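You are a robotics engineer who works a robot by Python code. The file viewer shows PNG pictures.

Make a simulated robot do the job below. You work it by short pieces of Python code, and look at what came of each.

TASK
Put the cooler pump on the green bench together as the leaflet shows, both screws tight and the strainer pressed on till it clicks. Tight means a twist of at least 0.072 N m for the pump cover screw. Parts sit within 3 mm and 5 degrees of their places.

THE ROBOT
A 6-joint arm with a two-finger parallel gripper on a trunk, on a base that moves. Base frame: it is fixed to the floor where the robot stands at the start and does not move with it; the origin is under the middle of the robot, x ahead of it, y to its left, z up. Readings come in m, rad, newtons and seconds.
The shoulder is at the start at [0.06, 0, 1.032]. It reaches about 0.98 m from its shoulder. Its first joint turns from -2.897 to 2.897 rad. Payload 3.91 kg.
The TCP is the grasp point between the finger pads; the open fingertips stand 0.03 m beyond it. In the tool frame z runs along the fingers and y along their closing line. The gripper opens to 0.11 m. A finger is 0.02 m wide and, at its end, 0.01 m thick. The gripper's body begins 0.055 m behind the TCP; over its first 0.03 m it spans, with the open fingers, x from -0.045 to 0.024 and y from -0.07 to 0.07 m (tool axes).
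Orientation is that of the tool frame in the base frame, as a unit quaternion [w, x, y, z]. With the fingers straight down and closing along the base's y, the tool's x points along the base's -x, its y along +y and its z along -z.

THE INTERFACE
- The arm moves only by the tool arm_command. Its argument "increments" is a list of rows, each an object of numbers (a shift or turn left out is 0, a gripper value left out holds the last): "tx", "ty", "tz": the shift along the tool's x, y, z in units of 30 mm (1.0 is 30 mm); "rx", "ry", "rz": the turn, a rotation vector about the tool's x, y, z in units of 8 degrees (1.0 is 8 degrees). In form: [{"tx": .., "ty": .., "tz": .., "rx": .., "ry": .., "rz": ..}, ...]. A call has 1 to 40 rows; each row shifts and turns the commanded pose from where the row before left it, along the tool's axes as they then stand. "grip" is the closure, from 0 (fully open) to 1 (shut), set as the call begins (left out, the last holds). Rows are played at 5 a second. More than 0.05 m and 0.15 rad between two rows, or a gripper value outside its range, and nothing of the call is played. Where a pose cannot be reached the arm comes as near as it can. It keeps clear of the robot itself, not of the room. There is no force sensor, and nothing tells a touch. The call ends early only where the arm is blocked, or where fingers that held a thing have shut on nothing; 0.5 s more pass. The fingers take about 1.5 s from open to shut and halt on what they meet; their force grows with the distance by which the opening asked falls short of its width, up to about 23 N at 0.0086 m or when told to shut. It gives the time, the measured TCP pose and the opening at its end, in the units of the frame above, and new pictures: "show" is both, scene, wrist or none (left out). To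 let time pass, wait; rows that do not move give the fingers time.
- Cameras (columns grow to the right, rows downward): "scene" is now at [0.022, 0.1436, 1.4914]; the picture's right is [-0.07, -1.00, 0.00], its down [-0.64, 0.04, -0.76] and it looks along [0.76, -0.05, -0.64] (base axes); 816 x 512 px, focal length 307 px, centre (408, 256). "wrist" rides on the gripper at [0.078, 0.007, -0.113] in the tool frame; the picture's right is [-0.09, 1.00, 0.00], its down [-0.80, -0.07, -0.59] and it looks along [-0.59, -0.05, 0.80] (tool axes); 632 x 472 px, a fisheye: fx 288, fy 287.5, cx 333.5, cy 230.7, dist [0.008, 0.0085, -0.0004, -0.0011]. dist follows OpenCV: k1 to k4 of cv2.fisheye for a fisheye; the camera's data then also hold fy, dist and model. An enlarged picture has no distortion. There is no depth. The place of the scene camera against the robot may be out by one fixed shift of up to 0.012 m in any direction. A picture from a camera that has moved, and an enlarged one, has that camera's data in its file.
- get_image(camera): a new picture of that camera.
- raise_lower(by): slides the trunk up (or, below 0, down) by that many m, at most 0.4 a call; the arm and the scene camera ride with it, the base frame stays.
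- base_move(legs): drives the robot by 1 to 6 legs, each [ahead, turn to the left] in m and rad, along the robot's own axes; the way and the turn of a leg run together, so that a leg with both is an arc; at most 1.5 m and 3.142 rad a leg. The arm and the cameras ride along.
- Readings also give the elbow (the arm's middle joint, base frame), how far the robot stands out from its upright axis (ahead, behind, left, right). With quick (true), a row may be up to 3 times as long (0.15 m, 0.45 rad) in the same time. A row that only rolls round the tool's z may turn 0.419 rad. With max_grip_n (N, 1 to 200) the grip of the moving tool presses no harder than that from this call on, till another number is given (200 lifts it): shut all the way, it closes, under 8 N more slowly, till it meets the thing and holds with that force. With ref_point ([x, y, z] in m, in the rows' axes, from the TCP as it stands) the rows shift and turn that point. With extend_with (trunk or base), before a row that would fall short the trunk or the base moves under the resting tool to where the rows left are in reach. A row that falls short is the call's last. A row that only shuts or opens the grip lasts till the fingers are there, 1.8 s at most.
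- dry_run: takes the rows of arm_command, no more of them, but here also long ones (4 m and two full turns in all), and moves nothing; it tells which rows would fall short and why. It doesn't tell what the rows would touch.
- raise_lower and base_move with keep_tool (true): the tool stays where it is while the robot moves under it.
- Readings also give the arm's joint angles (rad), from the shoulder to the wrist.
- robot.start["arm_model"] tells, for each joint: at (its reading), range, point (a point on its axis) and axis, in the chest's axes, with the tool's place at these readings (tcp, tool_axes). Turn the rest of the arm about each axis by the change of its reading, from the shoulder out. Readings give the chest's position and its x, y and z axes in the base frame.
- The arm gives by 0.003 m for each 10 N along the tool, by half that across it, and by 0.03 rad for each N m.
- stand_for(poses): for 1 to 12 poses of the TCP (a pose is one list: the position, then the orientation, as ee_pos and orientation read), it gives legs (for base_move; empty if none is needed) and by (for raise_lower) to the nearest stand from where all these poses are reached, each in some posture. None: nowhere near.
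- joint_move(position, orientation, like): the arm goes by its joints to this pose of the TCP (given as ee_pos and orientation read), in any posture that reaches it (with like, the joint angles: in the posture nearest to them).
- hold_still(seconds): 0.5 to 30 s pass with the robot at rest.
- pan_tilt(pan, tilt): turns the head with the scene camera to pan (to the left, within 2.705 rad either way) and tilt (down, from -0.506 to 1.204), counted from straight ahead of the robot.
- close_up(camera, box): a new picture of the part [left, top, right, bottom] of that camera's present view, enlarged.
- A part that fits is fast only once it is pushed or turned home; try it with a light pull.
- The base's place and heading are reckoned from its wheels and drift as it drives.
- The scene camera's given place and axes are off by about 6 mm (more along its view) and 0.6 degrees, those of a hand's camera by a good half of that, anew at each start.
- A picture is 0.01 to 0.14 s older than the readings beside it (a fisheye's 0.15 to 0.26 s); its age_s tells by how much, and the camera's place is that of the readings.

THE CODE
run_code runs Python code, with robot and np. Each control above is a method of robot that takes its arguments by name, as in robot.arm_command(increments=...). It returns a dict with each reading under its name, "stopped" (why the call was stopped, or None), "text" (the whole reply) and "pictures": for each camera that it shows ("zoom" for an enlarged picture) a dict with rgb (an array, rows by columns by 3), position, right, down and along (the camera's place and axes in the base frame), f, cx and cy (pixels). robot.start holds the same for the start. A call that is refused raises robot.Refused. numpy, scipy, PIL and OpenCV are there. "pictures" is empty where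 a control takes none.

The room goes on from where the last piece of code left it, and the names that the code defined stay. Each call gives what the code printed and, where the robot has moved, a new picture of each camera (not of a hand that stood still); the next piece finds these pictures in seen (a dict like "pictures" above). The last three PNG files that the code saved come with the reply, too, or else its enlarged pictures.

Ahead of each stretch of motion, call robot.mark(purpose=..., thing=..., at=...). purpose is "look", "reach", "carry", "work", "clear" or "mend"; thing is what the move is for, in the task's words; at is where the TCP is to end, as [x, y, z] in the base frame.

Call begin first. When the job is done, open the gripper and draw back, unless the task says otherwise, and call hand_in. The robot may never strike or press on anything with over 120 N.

Request:
begin()

```text
The code runs in /workdir/runs/start0.
time_s: 0.0
ee_pos: [0.4229, 0.0727, 1.2059]
orientation: [0.0, 0.0, 1.0, 0.0]
opening: 0.1102
joint angles: [-0.197, -0.096, 0.0, 1.831, 0.0, 1.407, 0.197]
elbow: [0.0605, 0.001, 1.4358]
trunk travel left (down, up): [-0.457, 0.153]
robot x, y, heading: [0.002, -0.0015, -0.004]
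stands out: [0.469, 0.26, 0.263, 0.263]
chest position: [0.0012, 0.001, 1.0312]
chest axes: [[1.0, 0.0, 0.0], [0.0, 1.0, 0.0], [0.0, 0.0, 1.0]]
head pan, tilt: [-0.066, 0.702]
at 0 s; pictures: scene, wrist
```

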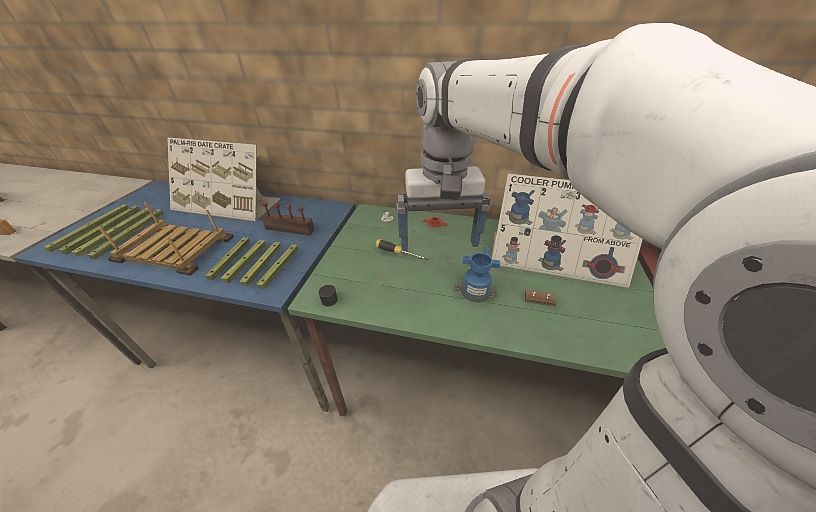

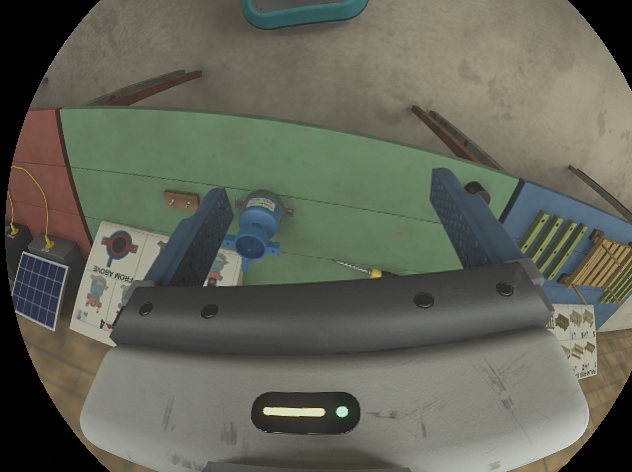

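```python
from PIL import Image
import json
print({k:v for k,v in robot.start.items() if k!='pictures'})
def sv(p,name,scale=1):
    im=Image.fromarray(np.asarray(p['rgb']).astype(np.uint8))
    if scale!=1: im=im.resize((int(im.width*scale),int(im.height*scale)),Image.LANCZOS)
    im.save(name)
r=robot.close_up(camera='scene',box=[490,165,650,295]); z1=r['pictures']['zoom']; sv(z1,'a.png'); print({k:v for k,v in z1.items() if k!='rgb'}, z1['rgb'].shape)
r=robot.close_up(camera='scene',box=[440,230,576,315]); z2=r['pictures']['zoom']; sv(z2,'b.png')
r=robot.close_up(camera='scene',box=[310,195,470,315]); z3=r['pictures']['zoom']; sv(z3,'c.png')
```

```text
{'stopped': None, 'text': 'time_s: 0.0\nee_pos: [0.4229, 0.0727, 1.2059]\norientation: [0.0, 0.0, 1.0, 0.0]\nopening: 0.1102\njoint angles: [-0.197, -0.096, 0.0, 1.831, 0.0, 1.407, 0.197]\nelbow: [0.0605, 0.001, 1.4358]\ntrunk travel left (down, up): [-0.457, 0.153]\nrobot x, y, heading: [0.002, -0.0015, -0.004]\nstands out: [0.469, 0.26, 0.263, 0.263]\nchest position: [0.0012, 0.001, 1.0312]\nchest axes: [[1.0, 0.0, 0.0], [0.0, 1.0, 0.0], [0.0, 0.0, 1.0]]\nhead pan, tilt: [-0.066, 0.702]', 'time_s': 0.0, 'ee_pos': [0.4229, 0.0727, 1.2059], 'orientation': [0.0, 0.0, 1.0, 0.0], 'opening': 0.1102, 'joint angles': [-0.197, -0.096, 0.0, 1.831, 0.0, 1.407, 0.197], 'elbow': [0.0605, 0.001, 1.4358], 'trunk travel left (down, up)': [-0.457, 0.153], 'robot x, y, heading': [0.002, -0.0015, -0.004], 'stands out': [0.469, 0.26, 0.263, 0.263], 'chest position': [0.0012, 0.001, 1.0312], 'chest axes': [[1.0, 0.0, 0.0], [0.0, 1.0, 0.0], [0.0, 0.0, 1.0]], 'head pan, tilt': [-0.066, 0.702], 'arm_model': {'at': [-0.19722, -0.09634, 0.0, 1.83068, -0.00017, 1.40726, 0.19722], 'range': [[-2.86234, 2.86234], [-1.46608, 2.05949], [0.0, 0.0],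 [0.03491, 2.56563], [-2.86234, 2.86234], [-2.00713, 2.00713], [-3.00197, 3.00197]], 'point': [[0.06, 0.0, -0.1598], [0.06, 0.0, 0.0002], [0.0486, -0.0023, 0.1196], [0.0591, -0.0002, 0.4019], [0.1797, 0.0239, 0.42], [0.4232, 0.0725, 0.379], [0.4232, 0.0725, 0.309]], 'axis': [[0.0, 0.0, -1.0], [-0.1959, 0.9806, 0.0], [0.0, 0.0, 0.0], [-0.1959, 0.9806, 0.0], [0.9676, 0.1933, -0.1628], [-0.1959, 0.9806, -0.0001], [0.0001, 0.0, -1.0]], 'slides': [False, False, False, False, False, False, False], 'tcp': [0.4232, 0.0725, 0.174], 'tool_axes': [[-1.0, 0.0, -0.0001], [0.0, 1.0, 0.0], [0.0001, 0.0, -1.0]]}}
{'position': array([0.022 , 0.1436, 1.4914]), 'right': array([-0.0656, -0.9978,  0.    ]), 'down': array([-0.6436,  0.0423, -0.7642]), 'along': array([ 0.7626, -0.0501, -0.6449]), 'f': 1208.4, 'cx': -230.0, 'cy': 358.4, 'age_s': 0.032} (512, 816, 3)
at 0 s; pictures: a.png, b.png, c.png
```

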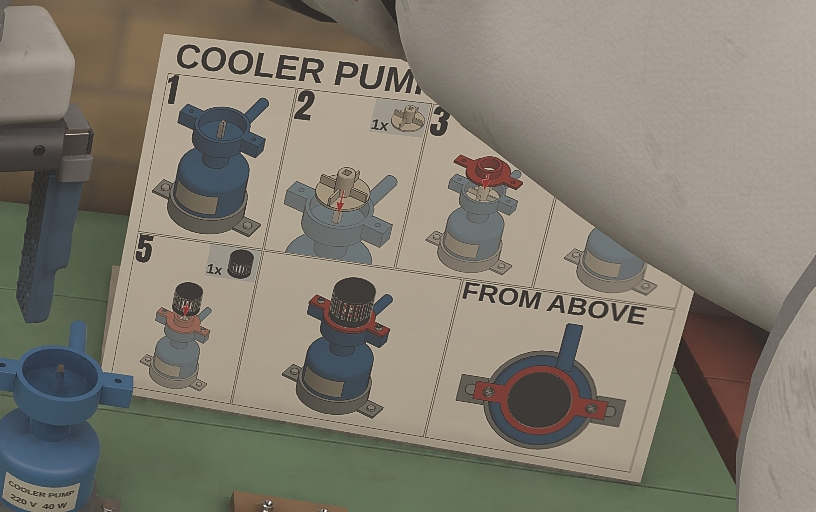

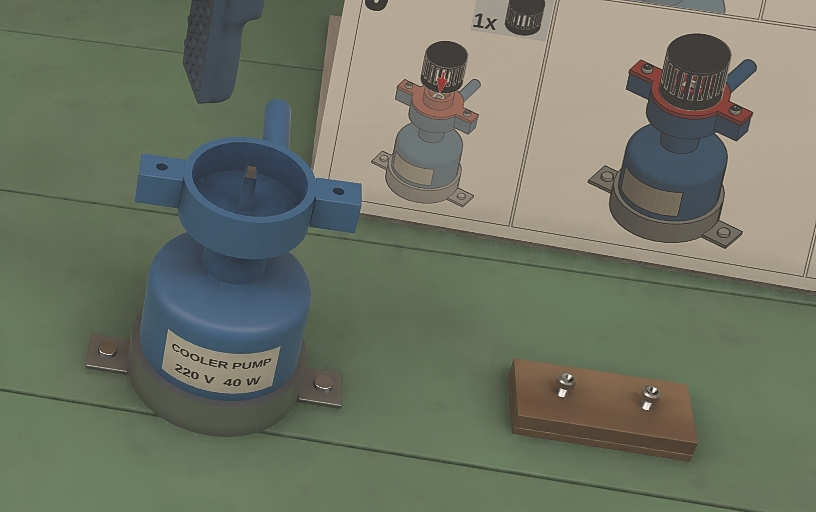

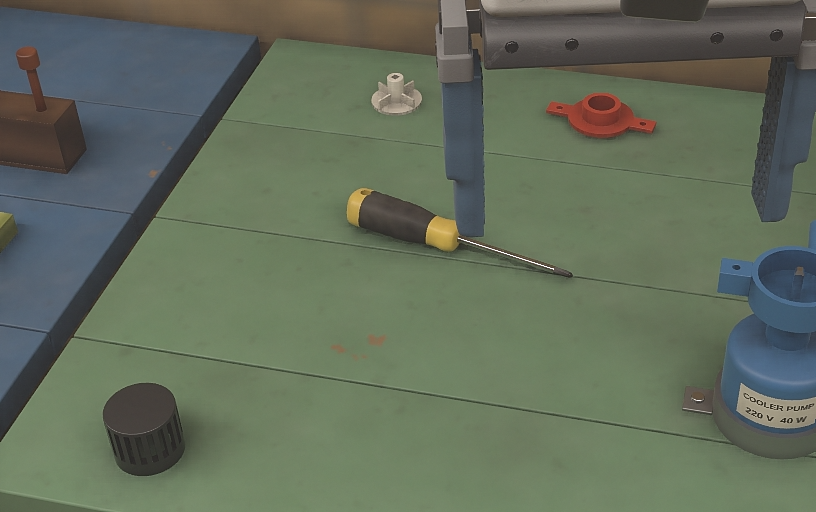

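```python
def cu(cam,box,name=None,scale=1):
    r=robot.close_up(camera=cam,box=[int(round(b)) for b in box]); z=r['pictures']['zoom']
    if name: sv(z,name,scale)
    return z
za=cu('scene',[535,180,615,235],'a.png')
zb=cu('wrist',[60,200,200,350],'b.png')
zc=cu('wrist',[205,175,305,275],'c.png')
print({k:v for k,v in zb.items() if k!='rgb'})
print({k:v for k,v in robot.start['pictures']['wrist'].items() if k!='rgb'})
print({k:v for k,v in robot.start['pictures']['scene'].items() if k!='rgb'})
```

```text
{'position': array([0.3453, 0.0798, 1.319 ]), 'right': array([ 8.770e-02,  9.961e-01, -2.000e-04]), 'down': array([ 0.801 , -0.0704,  0.5946]), 'along': array([ 0.5923, -0.0523, -0.8041]), 'f': 637.2, 'cx': 951.0, 'cy': 157.1, 'age_s': 0.22}
{'position': array([0.3453, 0.0798, 1.319 ]), 'right': array([ 8.770e-02,  9.961e-01, -2.000e-04]), 'down': array([ 0.801 , -0.0704,  0.5946]), 'along': array([ 0.5923, -0.0523, -0.8041]), 'f': 288.0, 'cx': 333.5, 'cy': 230.7, 'fy': 287.5, 'dist': array([ 0.008 ,  0.0085, -0.0004, -0.0011]), 'model': 'fisheye', 'age_s': 0.22}
{'position': array([0.022 , 0.1436, 1.4914]), 'right': array([-0.0656, -0.9978,  0.    ]), 'down': array([-0.6436,  0.0423, -0.7642]), 'along': array([ 0.7626, -0.0501, -0.6449]), 'f': 306.8, 'cx': 408.0, 'cy': 256.0, 'age_s': 0.032}
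at 0 s; pictures: a.png, b.png, c.png
```

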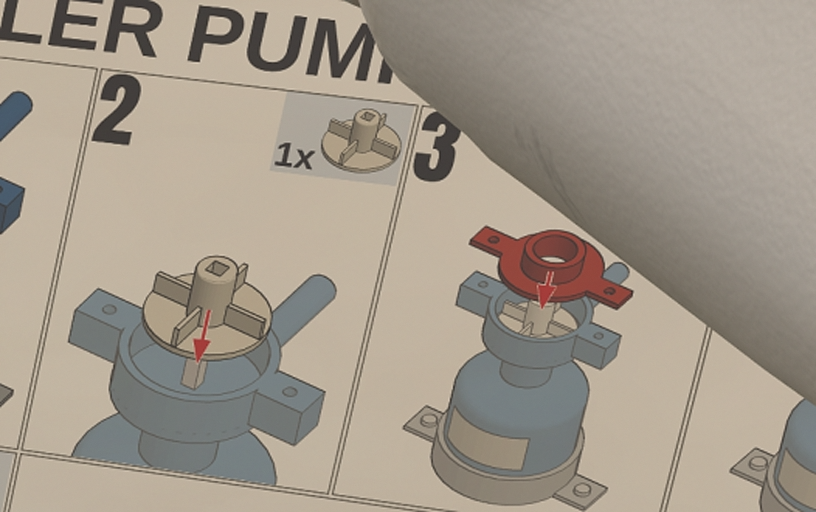

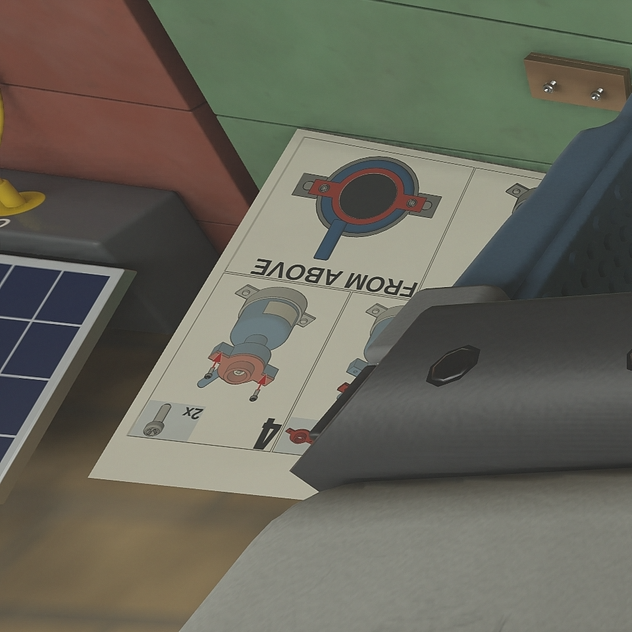

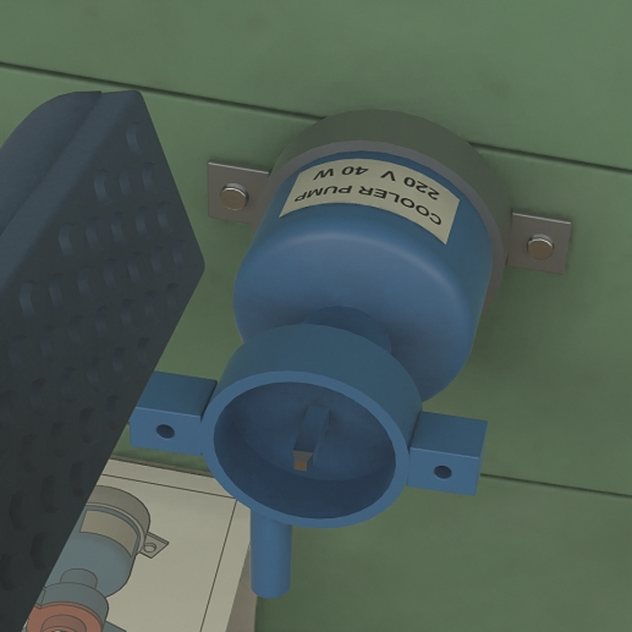

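```python
def cuc(cam,c,half,name=None,scale=1):
    if cam=='scene': box=[c[0]-half*816/512,c[1]-half,c[0]+half*816/512,c[1]+half]
    else: box=[c[0]-half,c[1]-half,c[0]+half,c[1]+half]
    return cu(cam,box,name,scale)
S0={}
S0['pump']=cuc('scene',(481,262),16,'a.png')
S0['screws']=cuc('scene',(541,297),14,'b.png')
S0['imp']=cuc('scene',(387,217),12,'c.png')
for k,z in S0.items(): print(k,z['f'],z['cx'],z['cy'],z['rgb'].shape)
```

```text
pump 4909.1 -760.0 160.0 (512, 816, 3)
screws 4909.1 -1720.0 -400.0 (512, 816, 3)
imp 4909.1 744.0 880.0 (512, 816, 3)
at 0 s; pictures: a.png, b.png, c.png
```

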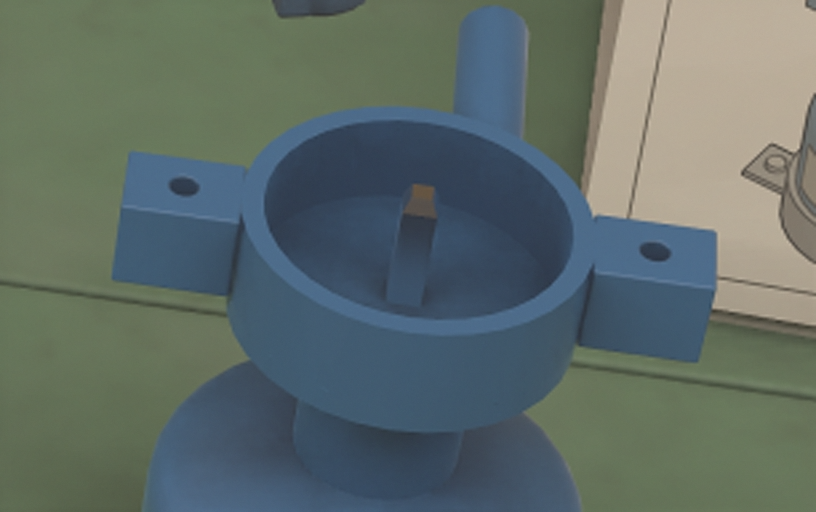

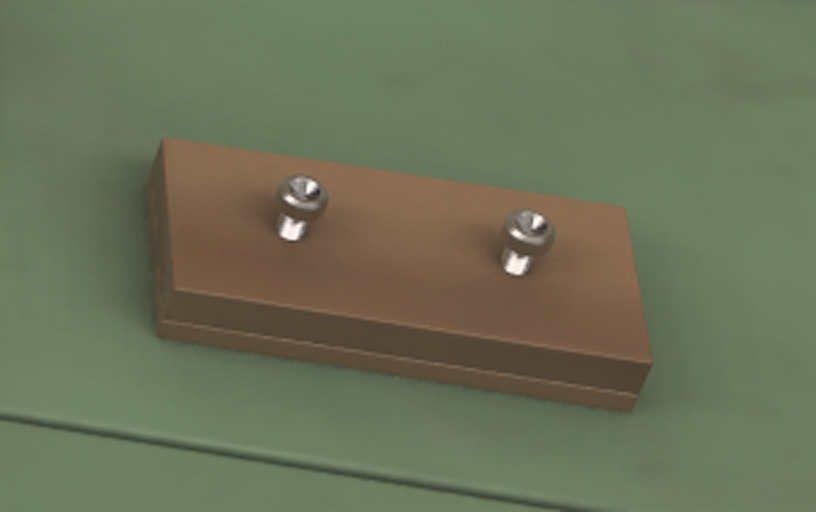

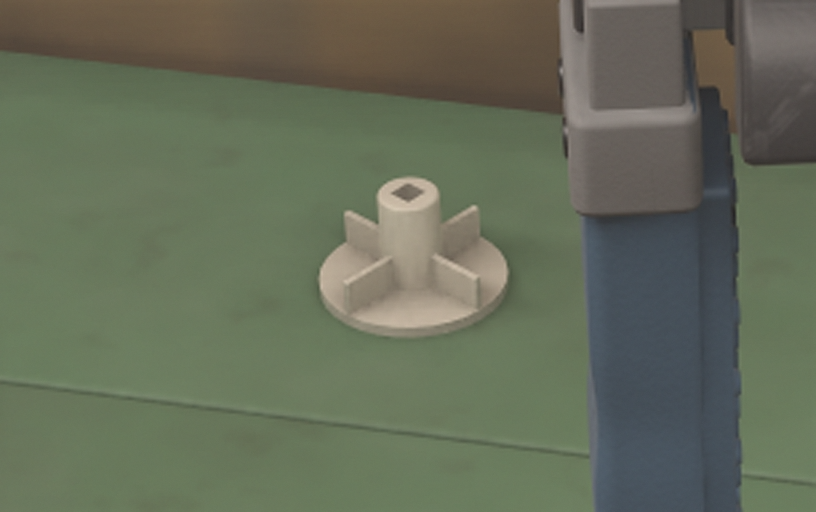

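```python
W0={}
W0['pump']=cuc('wrist',(252,246),26,'a.png')
W0['screws']=cuc('wrist',(181,201),20,'b.png')
W0['sd']=cuc('wrist',(362,266),32,'c.png')
for k,z in W0.items(): print(k,z['f'],z['cx'],z['cy'],z['rgb'].shape)
```

```text
pump 2357.6 1010.0 183.1 (632, 632, 3)
screws 2357.6 1708.3 592.3 (632, 632, 3)
sd 2357.6 74.6 17.2 (632, 632, 3)
at 0 s; pictures: a.png, b.png, c.png
```

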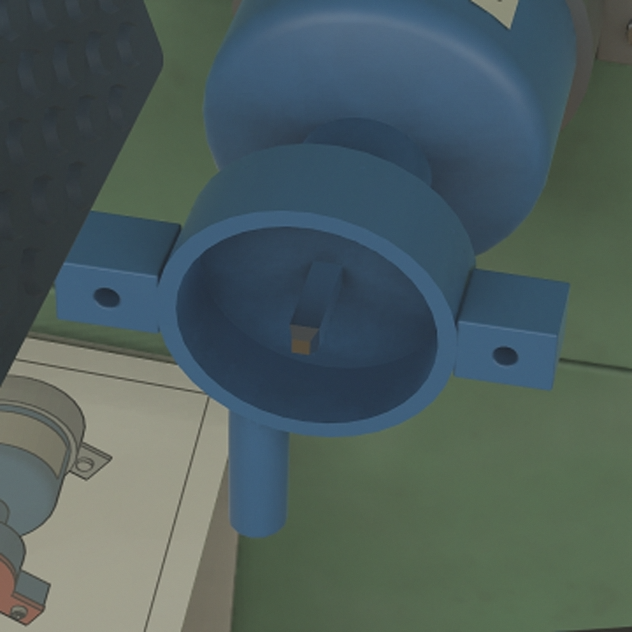

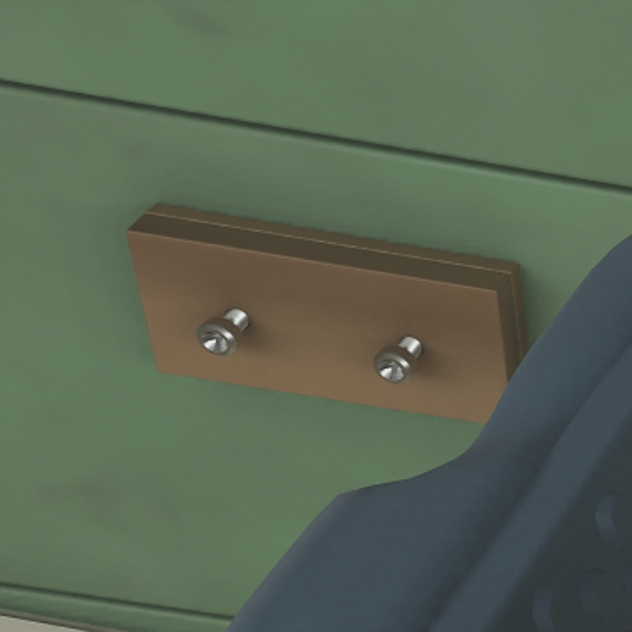

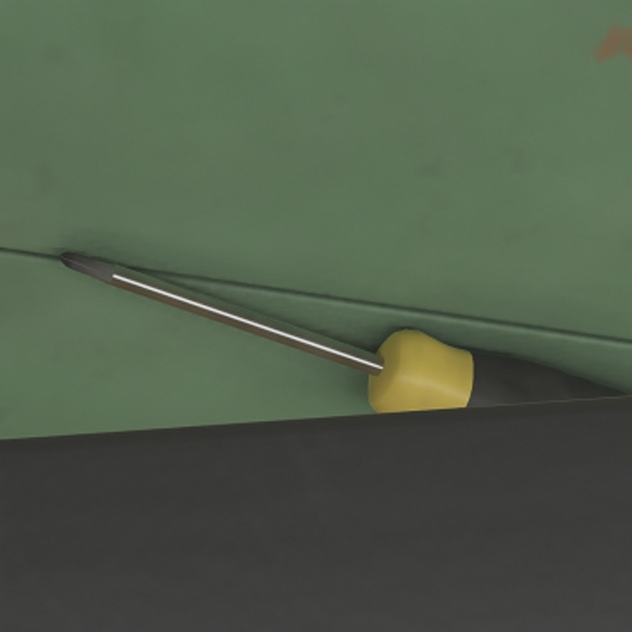

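```python
S0['cover']=cuc('scene',(435,222),16,'a.png')
S0['sd']=cuc('scene',(402,250),19,'b.png')
S0['str']=cuc('scene',(328,295),16,'c.png')
```

```text
at 0 s; pictures: a.png, b.png, c.png
```

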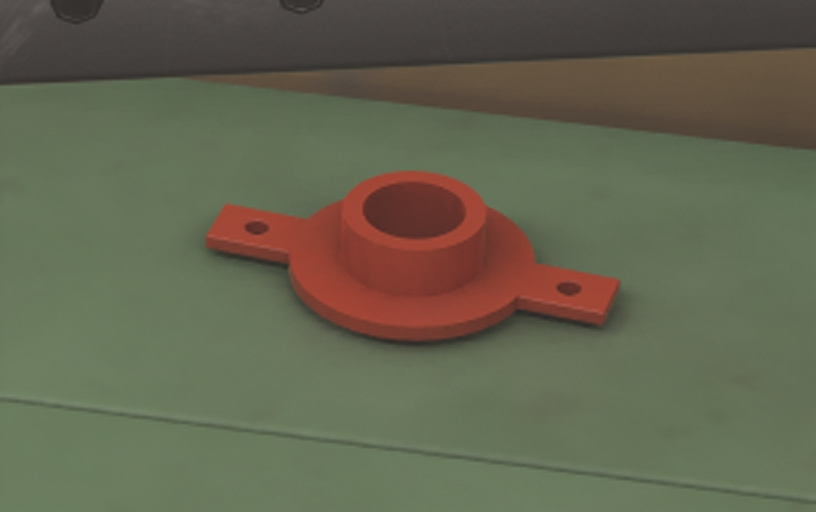

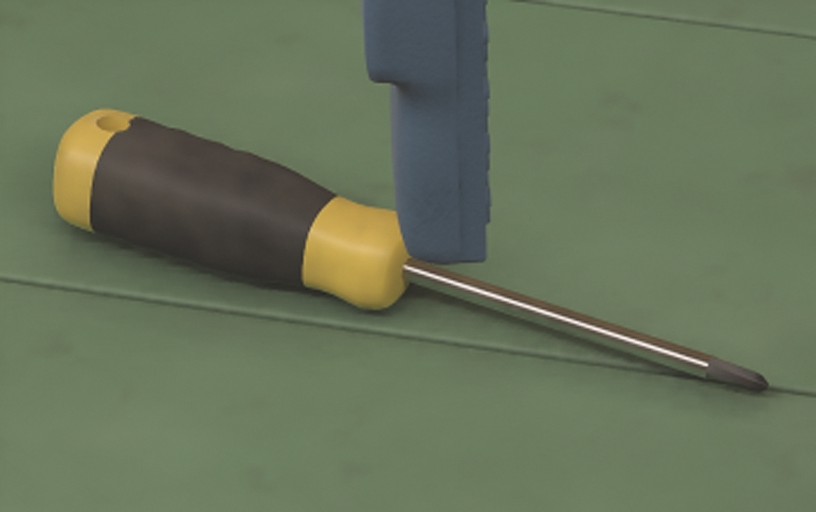

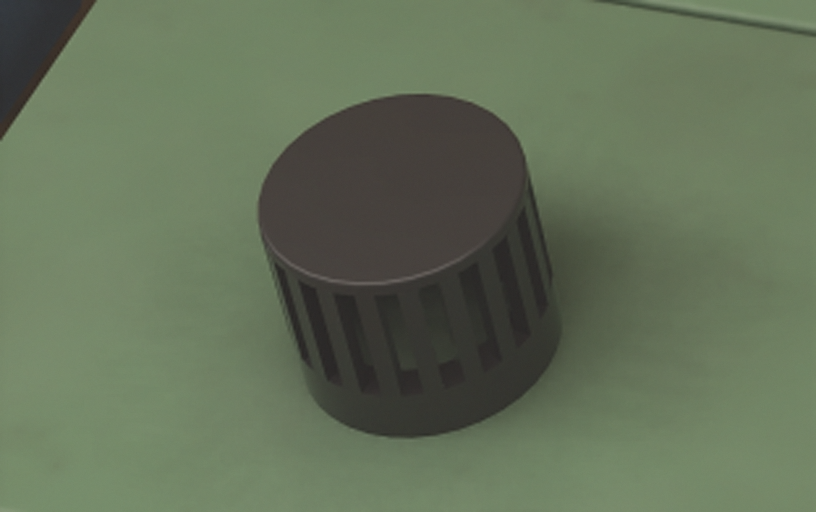

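```python
import cv2
from scipy.spatial.transform import Rotation as Rot
from scipy.optimize import least_squares
np.set_printoptions(precision=4,suppress=True,linewidth=150)
def camR(p):
    R=np.array([p['right'],p['down'],p['along']],float).T
    u,s,vt=np.linalg.svd(R); return u@vt
def ray(p,uv):
    if p.get('model')=='fisheye':
        K=np.array([[p['f'],0,p['cx']],[0,p['fy'],p['cy']],[0,0,1.]])
        x=cv2.fisheye.undistortPoints(np.array([[uv]],float),K,np.array(p['dist'],float))[0,0]
    else: x=[(uv[0]-p['cx'])/p['f'],(uv[1]-p['cy'])/p['f']]
    d=camR(p)@np.array([x[0],x[1],1.]); return np.array(p['position'],float),d/np.linalg.norm(d)
def proj(p,X):
    X=np.atleast_2d(X); c=(X-np.array(p['position']))@camR(p)
    if p.get('model')=='fisheye':
        r=np.hypot(c[:,0],c[:,1]); th=np.arctan2(r,c[:,2]); k=p['dist']
        td=th*(1+k[0]*th**2+k[1]*th**4+k[2]*th**6+k[3]*th**8)
        return np.stack([p['cx']+p['f']*td*c[:,0]/r,p['cy']+p['fy']*td*c[:,1]/r],1)
    return np.stack([p['cx']+p['f']*c[:,0]/c[:,2],p['cy']+p['f']*c[:,1]/c[:,2]],1)
def tri(*obs):
    A=np.zeros((3,3));b=np.zeros(3);rs=[ray(p,uv) for p,uv in obs]
    for o,d in rs:
        M=np.eye(3)-np.outer(d,d);A+=M;b+=M@o
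    X=np.linalg.solve(A,b)
    return X,[round(float(np.linalg.norm(np.cross(X-o,d))),4) for o,d in rs]
def onz(p,uv,z):
    o,d=ray(p,uv); return o+d*(z-o[2])/d[2]
print('holeL',tri((S0['pump'],(184,186)),(W0['pump'],(505,355))))
print('holeR',tri((S0['pump'],(655,251)),(W0['pump'],(106,297))))
print('shaft',tri((S0['pump'],(423,191)),(W0['pump'],(301,346))))
print('scrL',tri((S0['screws'],(303,188)),(W0['screws'],(392,370))))
print('scrR',tri((S0['screws'],(530,222)),(W0['screws'],(215,342))))
print('blk',tri((S0['screws'],(633,410)),(W0['screws'],(159,203))))
print('blk',tri((S0['screws'],(160,337)),(W0['screws'],(519,263))))
print('blktop',tri((S0['screws'],(651,363)),(W0['screws'],(128,231))))
print('blktop',tri((S0['screws'],(175,288)),(W0['screws'],(498,291))))
print('sd tip',tri((S0['sd'],(768,384)),(W0['sd'],(61,258))))
print('sd neck',tri((S0['sd'],(405,267)),(W0['sd'],(382,367))))
```

```text
holeL (array([ 0.675 , -0.0647,  0.9229]), [0.0033, 0.0033])
holeR (array([ 0.6497, -0.1443,  0.925 ]), [0.0015, 0.0015])
shaft (array([ 0.6648, -0.1057,  0.9278]), [0.0023, 0.0023])
scrL (array([ 0.612 , -0.2642,  0.8302]), [0.0016, 0.0016])
scrR (array([ 0.5996, -0.3012,  0.8321]), [0.0012, 0.0012])
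blk (array([ 0.5736, -0.3156,  0.8091]), [0.0019, 0.0019])
blk (array([ 0.598 , -0.2375,  0.8069]), [0.0023, 0.0023])
blktop (array([ 0.5739, -0.3155,  0.8221]), [0.0012, 0.0012])
blktop (array([ 0.5988, -0.2376,  0.8195]), [0.0021, 0.0021])
sd tip (array([0.7819, 0.0314, 0.8332]), [0.0065, 0.0065])
sd neck (array([0.7976, 0.1176, 0.8645]), [0.0064, 0.0064])
at 0 s; pictures: none, as the robot has not moved
```

```python
S0['leg']=cu('scene',[250,295,420,425],'a.png')
W0['leg']=cu('wrist',[400,90,540,230],'b.png')
z=cu('wrist',[65,265,135,335]); Image.fromarray(z['rgb'][::-1,::-1].copy()).save('c.png')
S0['full']=robot.start['pictures']['scene']; W0['full']=robot.start['pictures']['wrist']
```

```text
at 0 s; pictures: a.png, b.png, c.png
```

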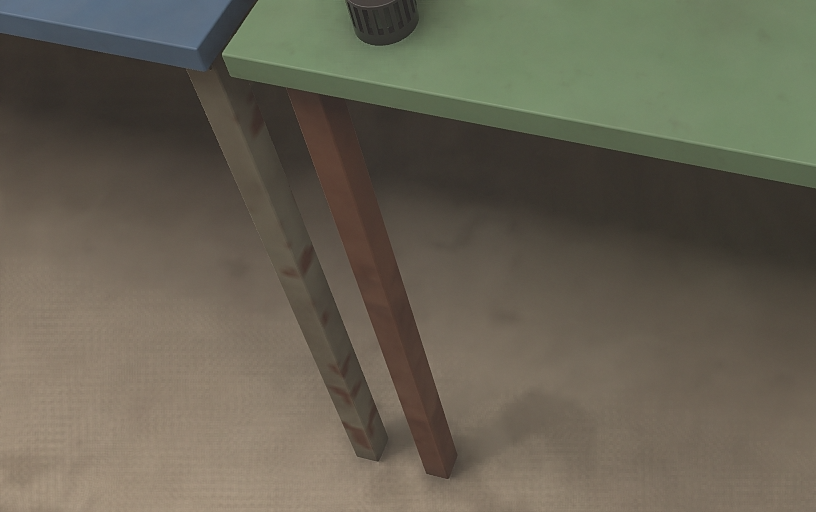

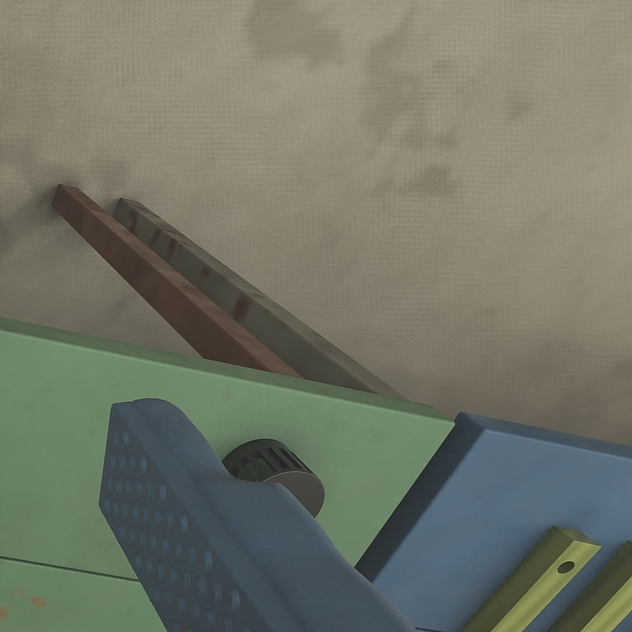

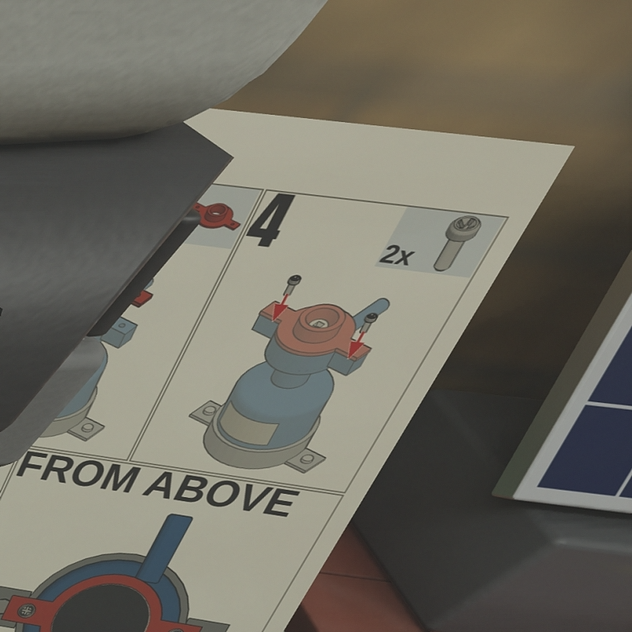

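```python
print('corner',tri((S0['leg'],(223,55)),(W0['leg'],(454,424))))
print('foot',tri((S0['leg'],(448,478)),(W0['leg'],(58,184))))
zt=0.80
for zt in (0.78,0.80):
    print(zt)
    for n,p,uv in [('imp',S0['imp'],(413,282)),('cover',S0['cover'],(412,272)),('str',S0['str'],(433,345)),('sdtip',S0['sd'],(768,388)),('sdend',S0['sd'],(75,215)),('corner',S0['leg'],(223,55)),('edge',S0['leg'],(816,166)),('edge2',S0['full'],(625,372)),('back',S0['full'],(358,204)),('leafL',S0['full'],(493,266)),('leafR',S0['full'],(629,288)),('cornerR',W0['full'],(61,110))]:
        print(n,onz(p,uv,zt))
print('legs',onz(W0['full'],(200,73),0),onz(W0['full'],(414,107),0))
for zz in (0.75,0.8,0.85,0.87): print('plate',onz(S0['full'],(385,481),zz),onz(S0['full'],(370,505),zz),onz(S0['full'],(535,470),zz))
for zz in (0.1,0.2,0.3): print('base',onz(W0['full'],(300,28),zz))
```

```text
corner (array([0.5925, 0.4381, 0.8453]), [0.0067, 0.0067])
foot (array([0.598 , 0.38  , 0.1322]), [0.0074, 0.0074])
0.78
imp [1.1118 0.1591 0.78  ]
cover [ 1.0662 -0.0375  0.78  ]
str [0.667  0.3421 0.78  ]
sdtip [0.8375 0.0164 0.78  ]
sdend [0.9228 0.1991 0.78  ]
corner [0.6421 0.4617 0.78  ]
edge [0.514  0.0273 0.78  ]
edge2 [ 0.3822 -0.42    0.78  ]
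back [1.2399 0.289  0.78  ]
leafL [ 0.7903 -0.2018  0.78  ]
leafR [ 0.6583 -0.6069  0.78  ]
cornerR [ 0.3156 -0.5899  0.78  ]
0.8
imp [1.0812 0.1586 0.8   ]
cover [ 1.0368 -0.0324  0.8   ]
str [0.6489 0.3366 0.8   ]
sdtip [0.8146 0.02   0.8   ]
sdend [0.8974 0.1975 0.8   ]
corner [0.6246 0.4527 0.8   ]
edge [0.5002 0.0306 0.8   ]
edge2 [ 0.3721 -0.4042  0.8   ]
back [1.2056 0.2849 0.8   ]
leafL [ 0.7687 -0.1921  0.8   ]
leafR [ 0.6405 -0.5858  0.8   ]
cornerR [ 0.3167 -0.565   0.8   ]
legs [ 0.3601 -0.54    0.    ] [0.6396 0.4273 0.    ]
plate [0.2038 0.1779 0.75  ] [0.1676 0.2068 0.75  ] [ 0.2023 -0.1293  0.75  ]
plate [0.1915 0.1756 0.8   ] [0.1577 0.2025 0.8   ] [ 0.1902 -0.1109  0.8   ]
plate [0.1792 0.1732 0.85  ] [0.1479 0.1983 0.85  ] [ 0.178  -0.0925  0.85  ]
plate [0.1743 0.1723 0.87  ] [0.144  0.1966 0.87  ] [ 0.1731 -0.0852  0.87  ]
base [ 0.2525 -0.0432  0.1   ]
base [ 0.2601 -0.0331  0.2   ]
base [ 0.2677 -0.023   0.3   ]
at 0 s; pictures: none, as the robot has not moved
```

```python
S0['fing']=cu('scene',[392,195,496,260],'a.png')
W0['fing']=cu('wrist',[190,100,480,300],'b.png',1.5)
S0['bars']=cu('scene',[200,230,320,305],'c.png')
T=np.array([0.4229,0.0727,1.2059]); 
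for sy in (1,-1):
  for sx in (1,-1):
    X=T+[-0.01*sx,0.0551*sy,-0.03]
    print(sy,sx,proj(S0['fing'],X),proj(W0['fing'],X)*1.5)
```

```text
1 1 [[ 78.2088 426.3031]] [[749.2802 401.1929]]
1 -1 [[ 73.5019 368.0131]] [[737.5253 491.9326]]
-1 1 [[599.9262 404.7861]] [[185.4077 446.8554]]
-1 -1 [[580.0588 347.7388]] [[213.2955 531.3442]]
at 0 s; pictures: a.png, b.png, c.png
```

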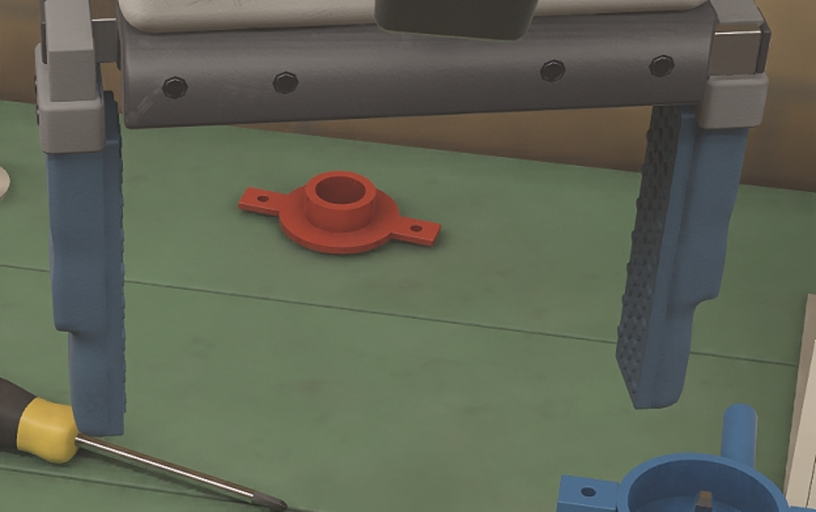

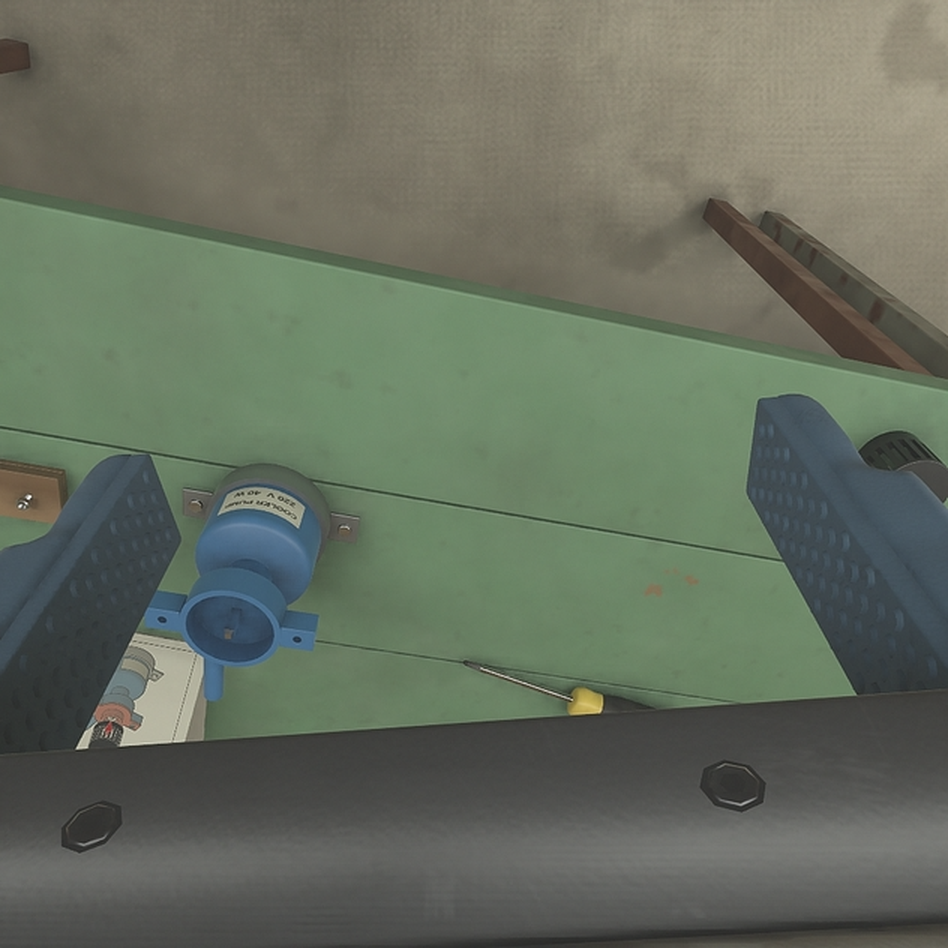

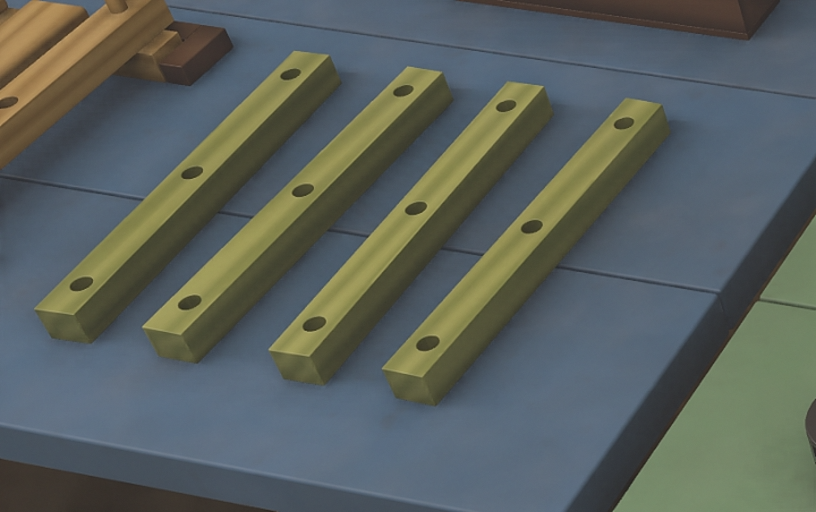

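```python
CAL={'scene':np.zeros(6),'wrist':np.zeros(6)}
def cor(p,cam,cal=None):
    c=(cal or CAL)[cam]; R=camR(p); q=dict(p)
    q['position']=np.array(p['position'])+R@c[:3]
    R2=R@Rot.from_rotvec(c[3:]).as_matrix()
    q['right'],q['down'],q['along']=R2.T; return q
obs0={
'holeL':[('scene',S0['pump'],(184,186)),('wrist',W0['pump'],(505,355))],
'holeR':[('scene',S0['pump'],(655,251)),('wrist',W0['pump'],(106,297))],
'shaft':[('scene',S0['pump'],(423,191)),('wrist',W0['pump'],(301,346))],
'scrL':[('scene',S0['screws'],(303,188)),('wrist',W0['screws'],(392,370))],
'scrR':[('scene',S0['screws'],(530,222)),('wrist',W0['screws'],(215,342))],
'b1':[('scene',S0['screws'],(633,410)),('wrist',W0['screws'],(159,203))],
'b2':[('scene',S0['screws'],(160,337)),('wrist',W0['screws'],(519,263))],
'bt1':[('scene',S0['screws'],(651,363)),('wrist',W0['screws'],(128,231))],
'bt2':[('scene',S0['screws'],(175,288)),('wrist',W0['screws'],(498,291))],
'sdtip':[('scene',S0['sd'],(768,384)),('wrist',W0['sd'],(61,258))],
'corner':[('scene',S0['leg'],(223,55)),('wrist',W0['leg'],(454,424))],
'foot':[('scene',S0['leg'],(448,478)),('wrist',W0['leg'],(58,184))],
'foot2':[('scene',S0['leg'],(378,461)),('wrist',W0['leg'],(120,197))],
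'bar':[('scene',S0['bars'],(428,343)),('wrist',W0['leg'],(566,567))],
'fL':[('scene',S0['fing'],(123,434)),('wrist',W0['fing'],(758/1.5,400/1.5))],
'fR':[('scene',S0['fing'],(634,408)),('wrist',W0['fing'],(150/1.5,454/1.5))],
'fR2':[('scene',S0['fing'],(615,357)),('wrist',W0['fing'],(182/1.5,537/1.5))],
'fL2':[('wrist',W0['fing'],(747/1.5,492/1.5))],
'g1':[('scene',S0['fing'],(285,82)),('wrist',W0['fing'],(732/1.5,785/1.5))],
'g2':[('scene',S0['fing'],(553,70)),('wrist',W0['fing'],(91/1.5,826/1.5))],
}
names=list(obs0)
fk={'fL':T+[-0.01,0.0551,-0.03],'fR':T+[-0.01,-0.0551,-0.03],'fR2':T+[0.01,-0.0551,-0.03],'fL2':T+[0.01,0.0551,-0.03]}
X0=[fk[n] if n in fk else tri(*[(p,uv) for c,p,uv in obs0[n]])[0] for n in names]
def res(x):
    cal={'scene':x[:6],'wrist':x[6:12]}; zt=x[12]; X=x[13:].reshape(-1,3); r=[]
    r+=list(x[:3]/0.008)+list(x[3:6]/0.008)+list(x[6:9]/0.003)+list(x[9:12]/0.005)
    for n,P in zip(names,X):
        for c,p,uv in obs0[n]:
            r+=list((proj(cor(p,c,cal),P)[0]-uv)/1.5)
        if n in fk: r+=list((P-fk[n])/0.0007)
        if n.startswith('foot'): r.append(P[2]/0.002)
        if n in('b1','b2','corner'): r.append((P[2]-zt)/0.001)
    return np.array(r)
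s=least_squares(res,np.r_[np.zeros(12),0.8,np.ravel(X0)])
C=np.linalg.inv(s.jac.T@s.jac); sd=np.sqrt(np.diag(C))
print(s.cost,s.x[:13],sd[:13])
for n,P in zip(names,s.x[13:].reshape(-1,3)): print(n,P, (P-fk[n]) if n in fk else '')
CAL={'scene':s.x[:6].copy(),'wrist':s.x[6:12].copy()}; zt=s.x[12]
for n,p,uv in [('imp',S0['imp'],(413,282)),('cover',S0['cover'],(412,272)),('str',S0['str'],(433,345)),('sdtip',S0['sd'],(768,388)),('sdend',S0['sd'],(75,215)),('corner',S0['leg'],(223,55)),('edge',S0['leg'],(816,166)),('edge2',S0['full'],(625,372)),('back',S0['full'],(358,204)),('leafL',S0['full'],(493,266)),('leafR',S0['full'],(629,288))]:
    print(n,onz(cor(p,'scene'),uv,zt))
```

```text
16.55008662616931 [-0.0037 -0.0044 -0.0151 -0.0054 -0.0115  0.0043  0.0025 -0.0025  0.0105 -0.0026 -0.001   0.0026  0.7995] [0.002  0.0021 0.0026 0.004  0.0036 0.0032 0.0007 0.0007 0.0009 0.004  0.0033 0.0035 0.0027]
holeL [ 0.6637 -0.0529  0.9327] 
holeR [ 0.6404 -0.1312  0.933 ] 
shaft [ 0.6524 -0.0922  0.9389] 
scrL [ 0.6133 -0.2571  0.8256] 
scrR [ 0.6018 -0.2952  0.826 ] 
b1 [ 0.5779 -0.3121  0.7995] 
b2 [ 0.6011 -0.232   0.7996] 
bt1 [ 0.5774 -0.3112  0.8136] 
bt2 [ 0.6012 -0.2315  0.8133] 
sdtip [0.8088 0.0363 0.8049] 
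corner [0.6245 0.4751 0.7993] 
foot [0.6375 0.4217 0.0001] 
foot2 [0.6623 0.5083 0.0002] 
bar [0.7299 0.573  0.8197] 
fL [0.4131 0.128  1.176 ] [0.0002 0.0002 0.0001]
fR [0.4134 0.0172 1.1764] [ 0.0005 -0.0004  0.0005]
fR2 [0.4325 0.0172 1.1758] [-0.0004 -0.0004 -0.0001]
fL2 [0.4324 0.1283 1.1758] [-0.0005  0.0005 -0.0001]
g1 [0.4002 0.0976 1.2696] 
g2 [0.4004 0.0472 1.2697] 
imp [1.0827 0.1773 0.7995]
cover [ 1.0361 -0.016   0.7995]
str [0.6475 0.356  0.7995]
sdtip [0.8133 0.0354 0.7995]
sdend [0.898  0.2157 0.7995]
corner [0.6233 0.4749 0.7995]
edge [0.496  0.0439 0.7995]
edge2 [ 0.3666 -0.3947  0.7995]
back [1.2093 0.3061 0.7995]
leafL [ 0.7658 -0.1786  0.7995]
leafR [ 0.6355 -0.5728  0.7995]
at 0 s; pictures: none, as the robot has not moved
```

```python
R0=np.array([[-1,0,0],[0,1,0],[0,0,-1.]])
def Rd(yaw_deg): return Rot.from_euler('z',yaw_deg,degrees=True).as_matrix()@R0
def quat(R):
    q=Rot.from_matrix(R).as_quat(); return [float(q[3]),float(q[0]),float(q[1]),float(q[2])]
def q2R(q): return Rot.from_quat([q[1],q[2],q[3],q[0]]).as_matrix()
poses=[[1.083,0.177,0.84]+quat(Rd(0)),[1.083,0.177,0.95]+quat(Rd(0)),[1.036,-0.016,0.835]+quat(Rd(-16)),[0.652,-0.092,0.96]+quat(Rd(-16)),[0.652,-0.092,1.06]+quat(Rd(-16)),[0.6,-0.295,0.85]+quat(Rd(-16)),[0.647,0.356,0.84]+quat(Rd(0)),[0.88,0.17,0.835]+quat(Rd(60))]
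r=robot.stand_for(poses=poses); print(r['text'])
AM=robot.start['arm_model']
def fkin(q,chest=np.zeros(3),cR=np.eye(3)):
    Rr=np.eye(3); t=np.zeros(3); pts=[]
    for i in range(7):
        a=np.array(AM['axis'][i]); p=np.array(AM['point'][i])
        pts.append(chest+cR@(Rr@p+t))
        if np.linalg.norm(a)<.5: continue
        Ri=Rot.from_rotvec(a/np.linalg.norm(a)*(q[i]-AM['at'][i])).as_matrix()
        t=t+Rr@(p-Ri@p); Rr=Rr@Ri
    return chest+cR@(Rr@np.array(AM['tcp'])+t), cR@Rr@np.array(AM['tool_axes']).T, np.array(pts)
for e in (0.035,0.2,0.4,0.6,0.8,1.0,2.2,2.56):
    P,_,pts=fkin([0,0,0,e,0,0,0]); print(e,np.linalg.norm(pts[5]-pts[1]))
```

```text
legs: [[0.0, 0.278], [0.546, 0.0], [0.0, -0.278]]
by: -0.2
0.035 0.7711921858167353
0.2 0.7736921248436033
0.4 0.7696779528101926
0.6 0.7579850207157939
0.8 0.7387307098277262
1.0 0.7121083856897392
2.2 0.4174733014334581
2.56 0.2945697894854248
at 0 s; pictures: scene, wrist
```

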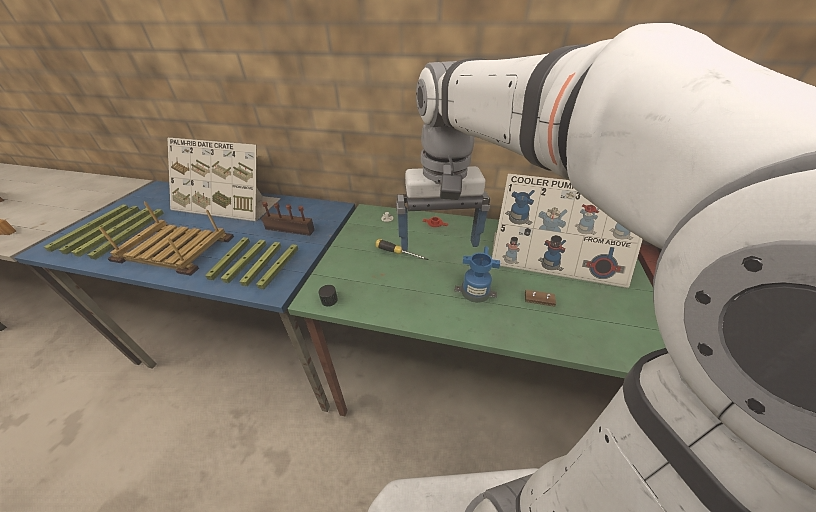

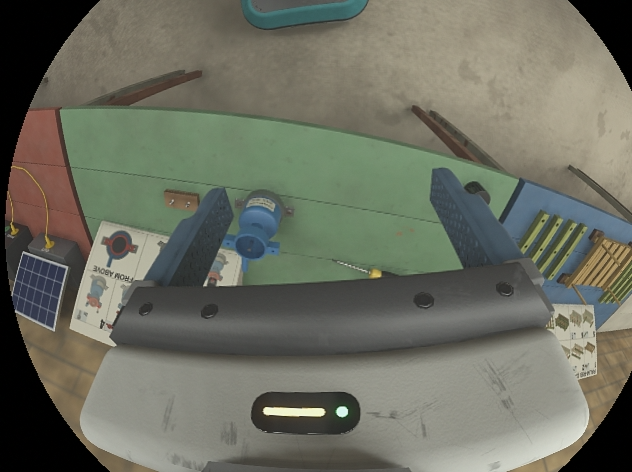

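```python
th0=1.15
A=np.array([[np.cos(th0),np.sin(th0)],[np.sin(th0),1-np.cos(th0)]]); s_,r_=np.linalg.solve(A,[0.22,0.255]); print(s_,r_)
nb=np.array([0.959,-0.283,0]); vb=np.array([0.283,0.959,0])
end=nb*(0.22+0.421)+vb*(0.255+0.074)+[0,0,1.206]
robot.mark(purpose='reach',thing='impeller',at=[float(v) for v in end])
r=robot.base_move(legs=[[0,th0-0.287+0.004],[float(s_),0],[float(r_*th0),-th0]])
print(r['text']); last=r
```

```text
0.17349089242389165 0.16338413773717972
time_s: 7.3
ee_pos: [0.7216, 0.1831, 1.2047]
orientation: [-0.002, 0.121, 0.993, 0.0]
opening: 0.1102
joint angles: [-0.195, -0.096, 0.0, 1.831, 0.0, 1.41, 0.194]
elbow: [0.3494, 0.2026, 1.4335]
trunk travel left (down, up): [-0.457, 0.153]
robot x, y, heading: [0.2924, 0.2215, -0.239]
stands out: [0.47, 0.26, 0.263, 0.263]
chest position: [0.2932, 0.2149, 1.0325]
chest axes: [[0.9706, -0.2409, -0.0004], [0.2409, 0.9706, -0.0002], [0.0004, 0.0001, 1.0]]
head pan, tilt: [-0.066, 0.702]
at 7 s; pictures: scene, wrist
```

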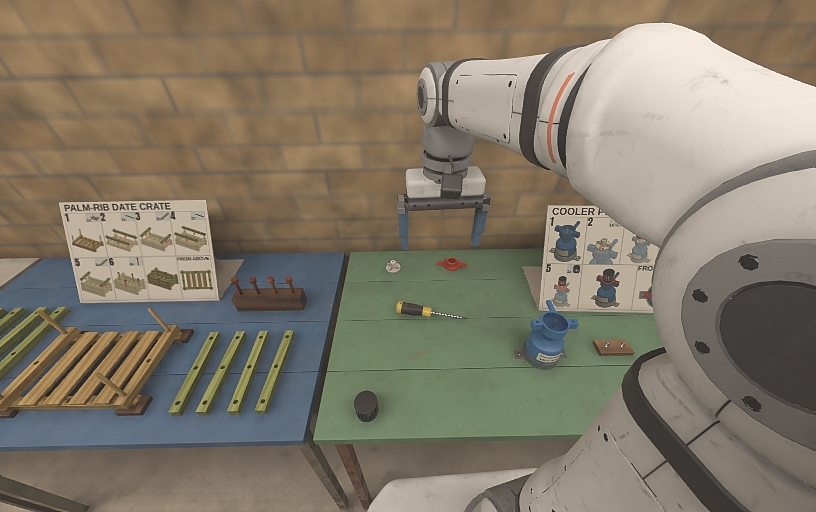

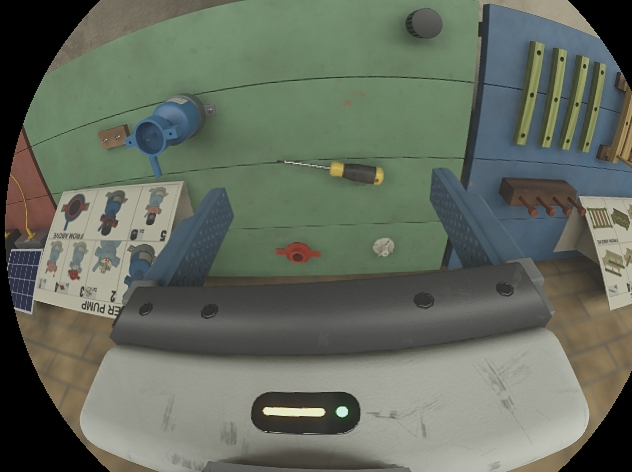

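```python
S1={'full':seen['scene']};W1={'full':seen['wrist']}; st1=last
W1['imp']=cuc('wrist',(384,246),20,'a.png')
S1['imp']=cuc('scene',(393,266),16,'b.png')
W1['cover']=cuc('wrist',(297,253),26,'c.png')
p=W1['full']; Rt=q2R(last['orientation']); print(Rt.T@(p['position']-np.array(last['ee_pos'])), Rt.T@camR(p))
p=W0['full']; Rt=q2R(robot.start['orientation']); print(Rt.T@(p['position']-np.array(robot.start['ee_pos'])), Rt.T@camR(p))
```

```text
[ 0.0799  0.0075 -0.1136] [[-0.0883 -0.7995 -0.5942]
 [ 0.9961 -0.0707 -0.0529]
 [ 0.0003 -0.5965  0.8026]]
[ 0.0776  0.0071 -0.1131] [[-0.0877 -0.801  -0.5923]
 [ 0.9961 -0.0704 -0.0523]
 [ 0.0002 -0.5946  0.804 ]]
at 7 s; pictures: a.png, b.png, c.png
```

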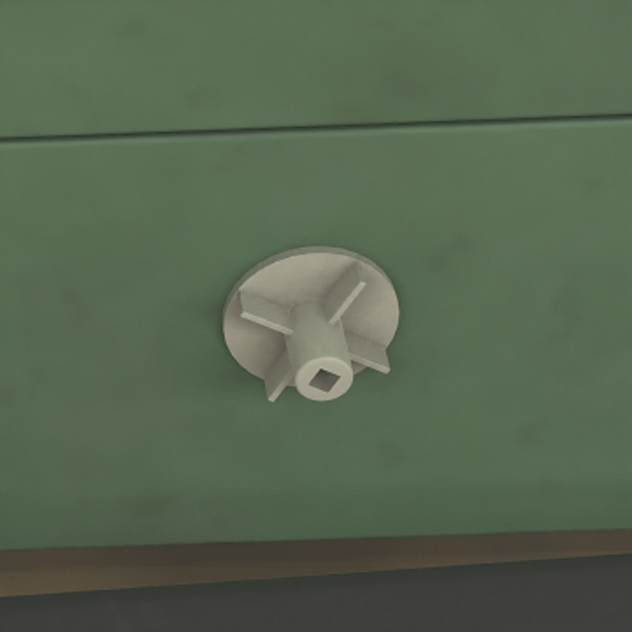

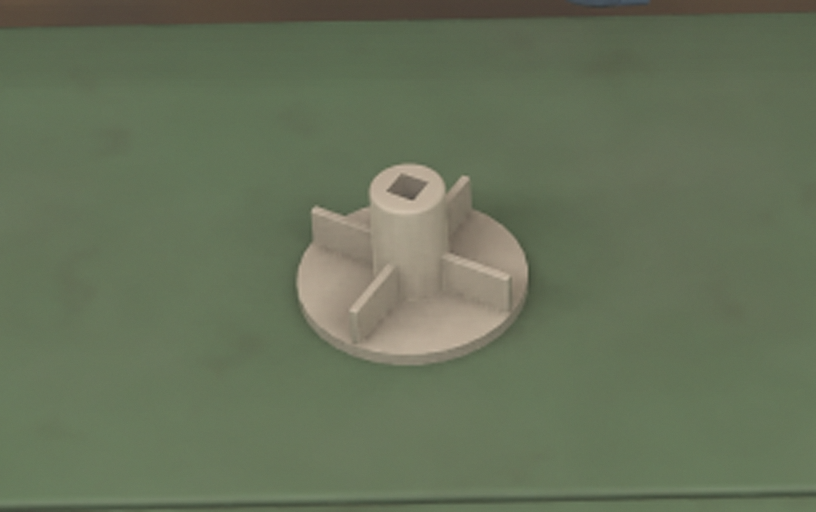

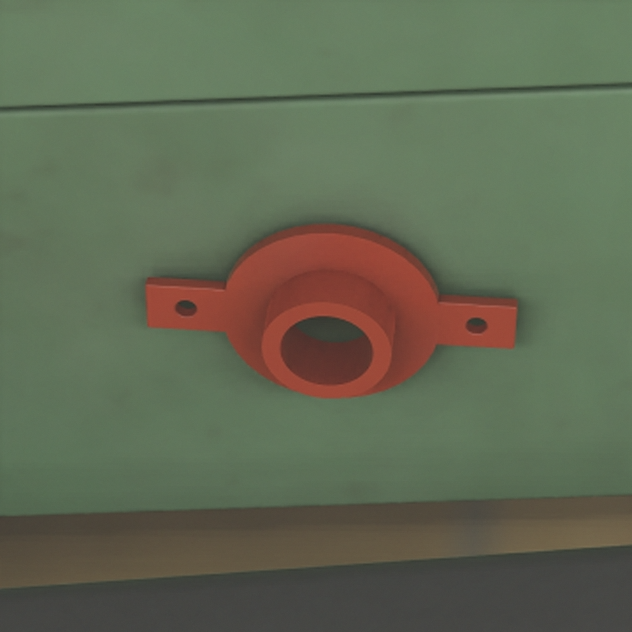

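```python
S1['cover']=cuc('scene',(451,263),16,'a.png')
S1['pump']=cuc('scene',(553,326),20,'b.png')
W1['pump']=cuc('wrist',(152,136),28,'c.png')
```

```text
at 7 s; pictures: a.png, b.png, c.png
```

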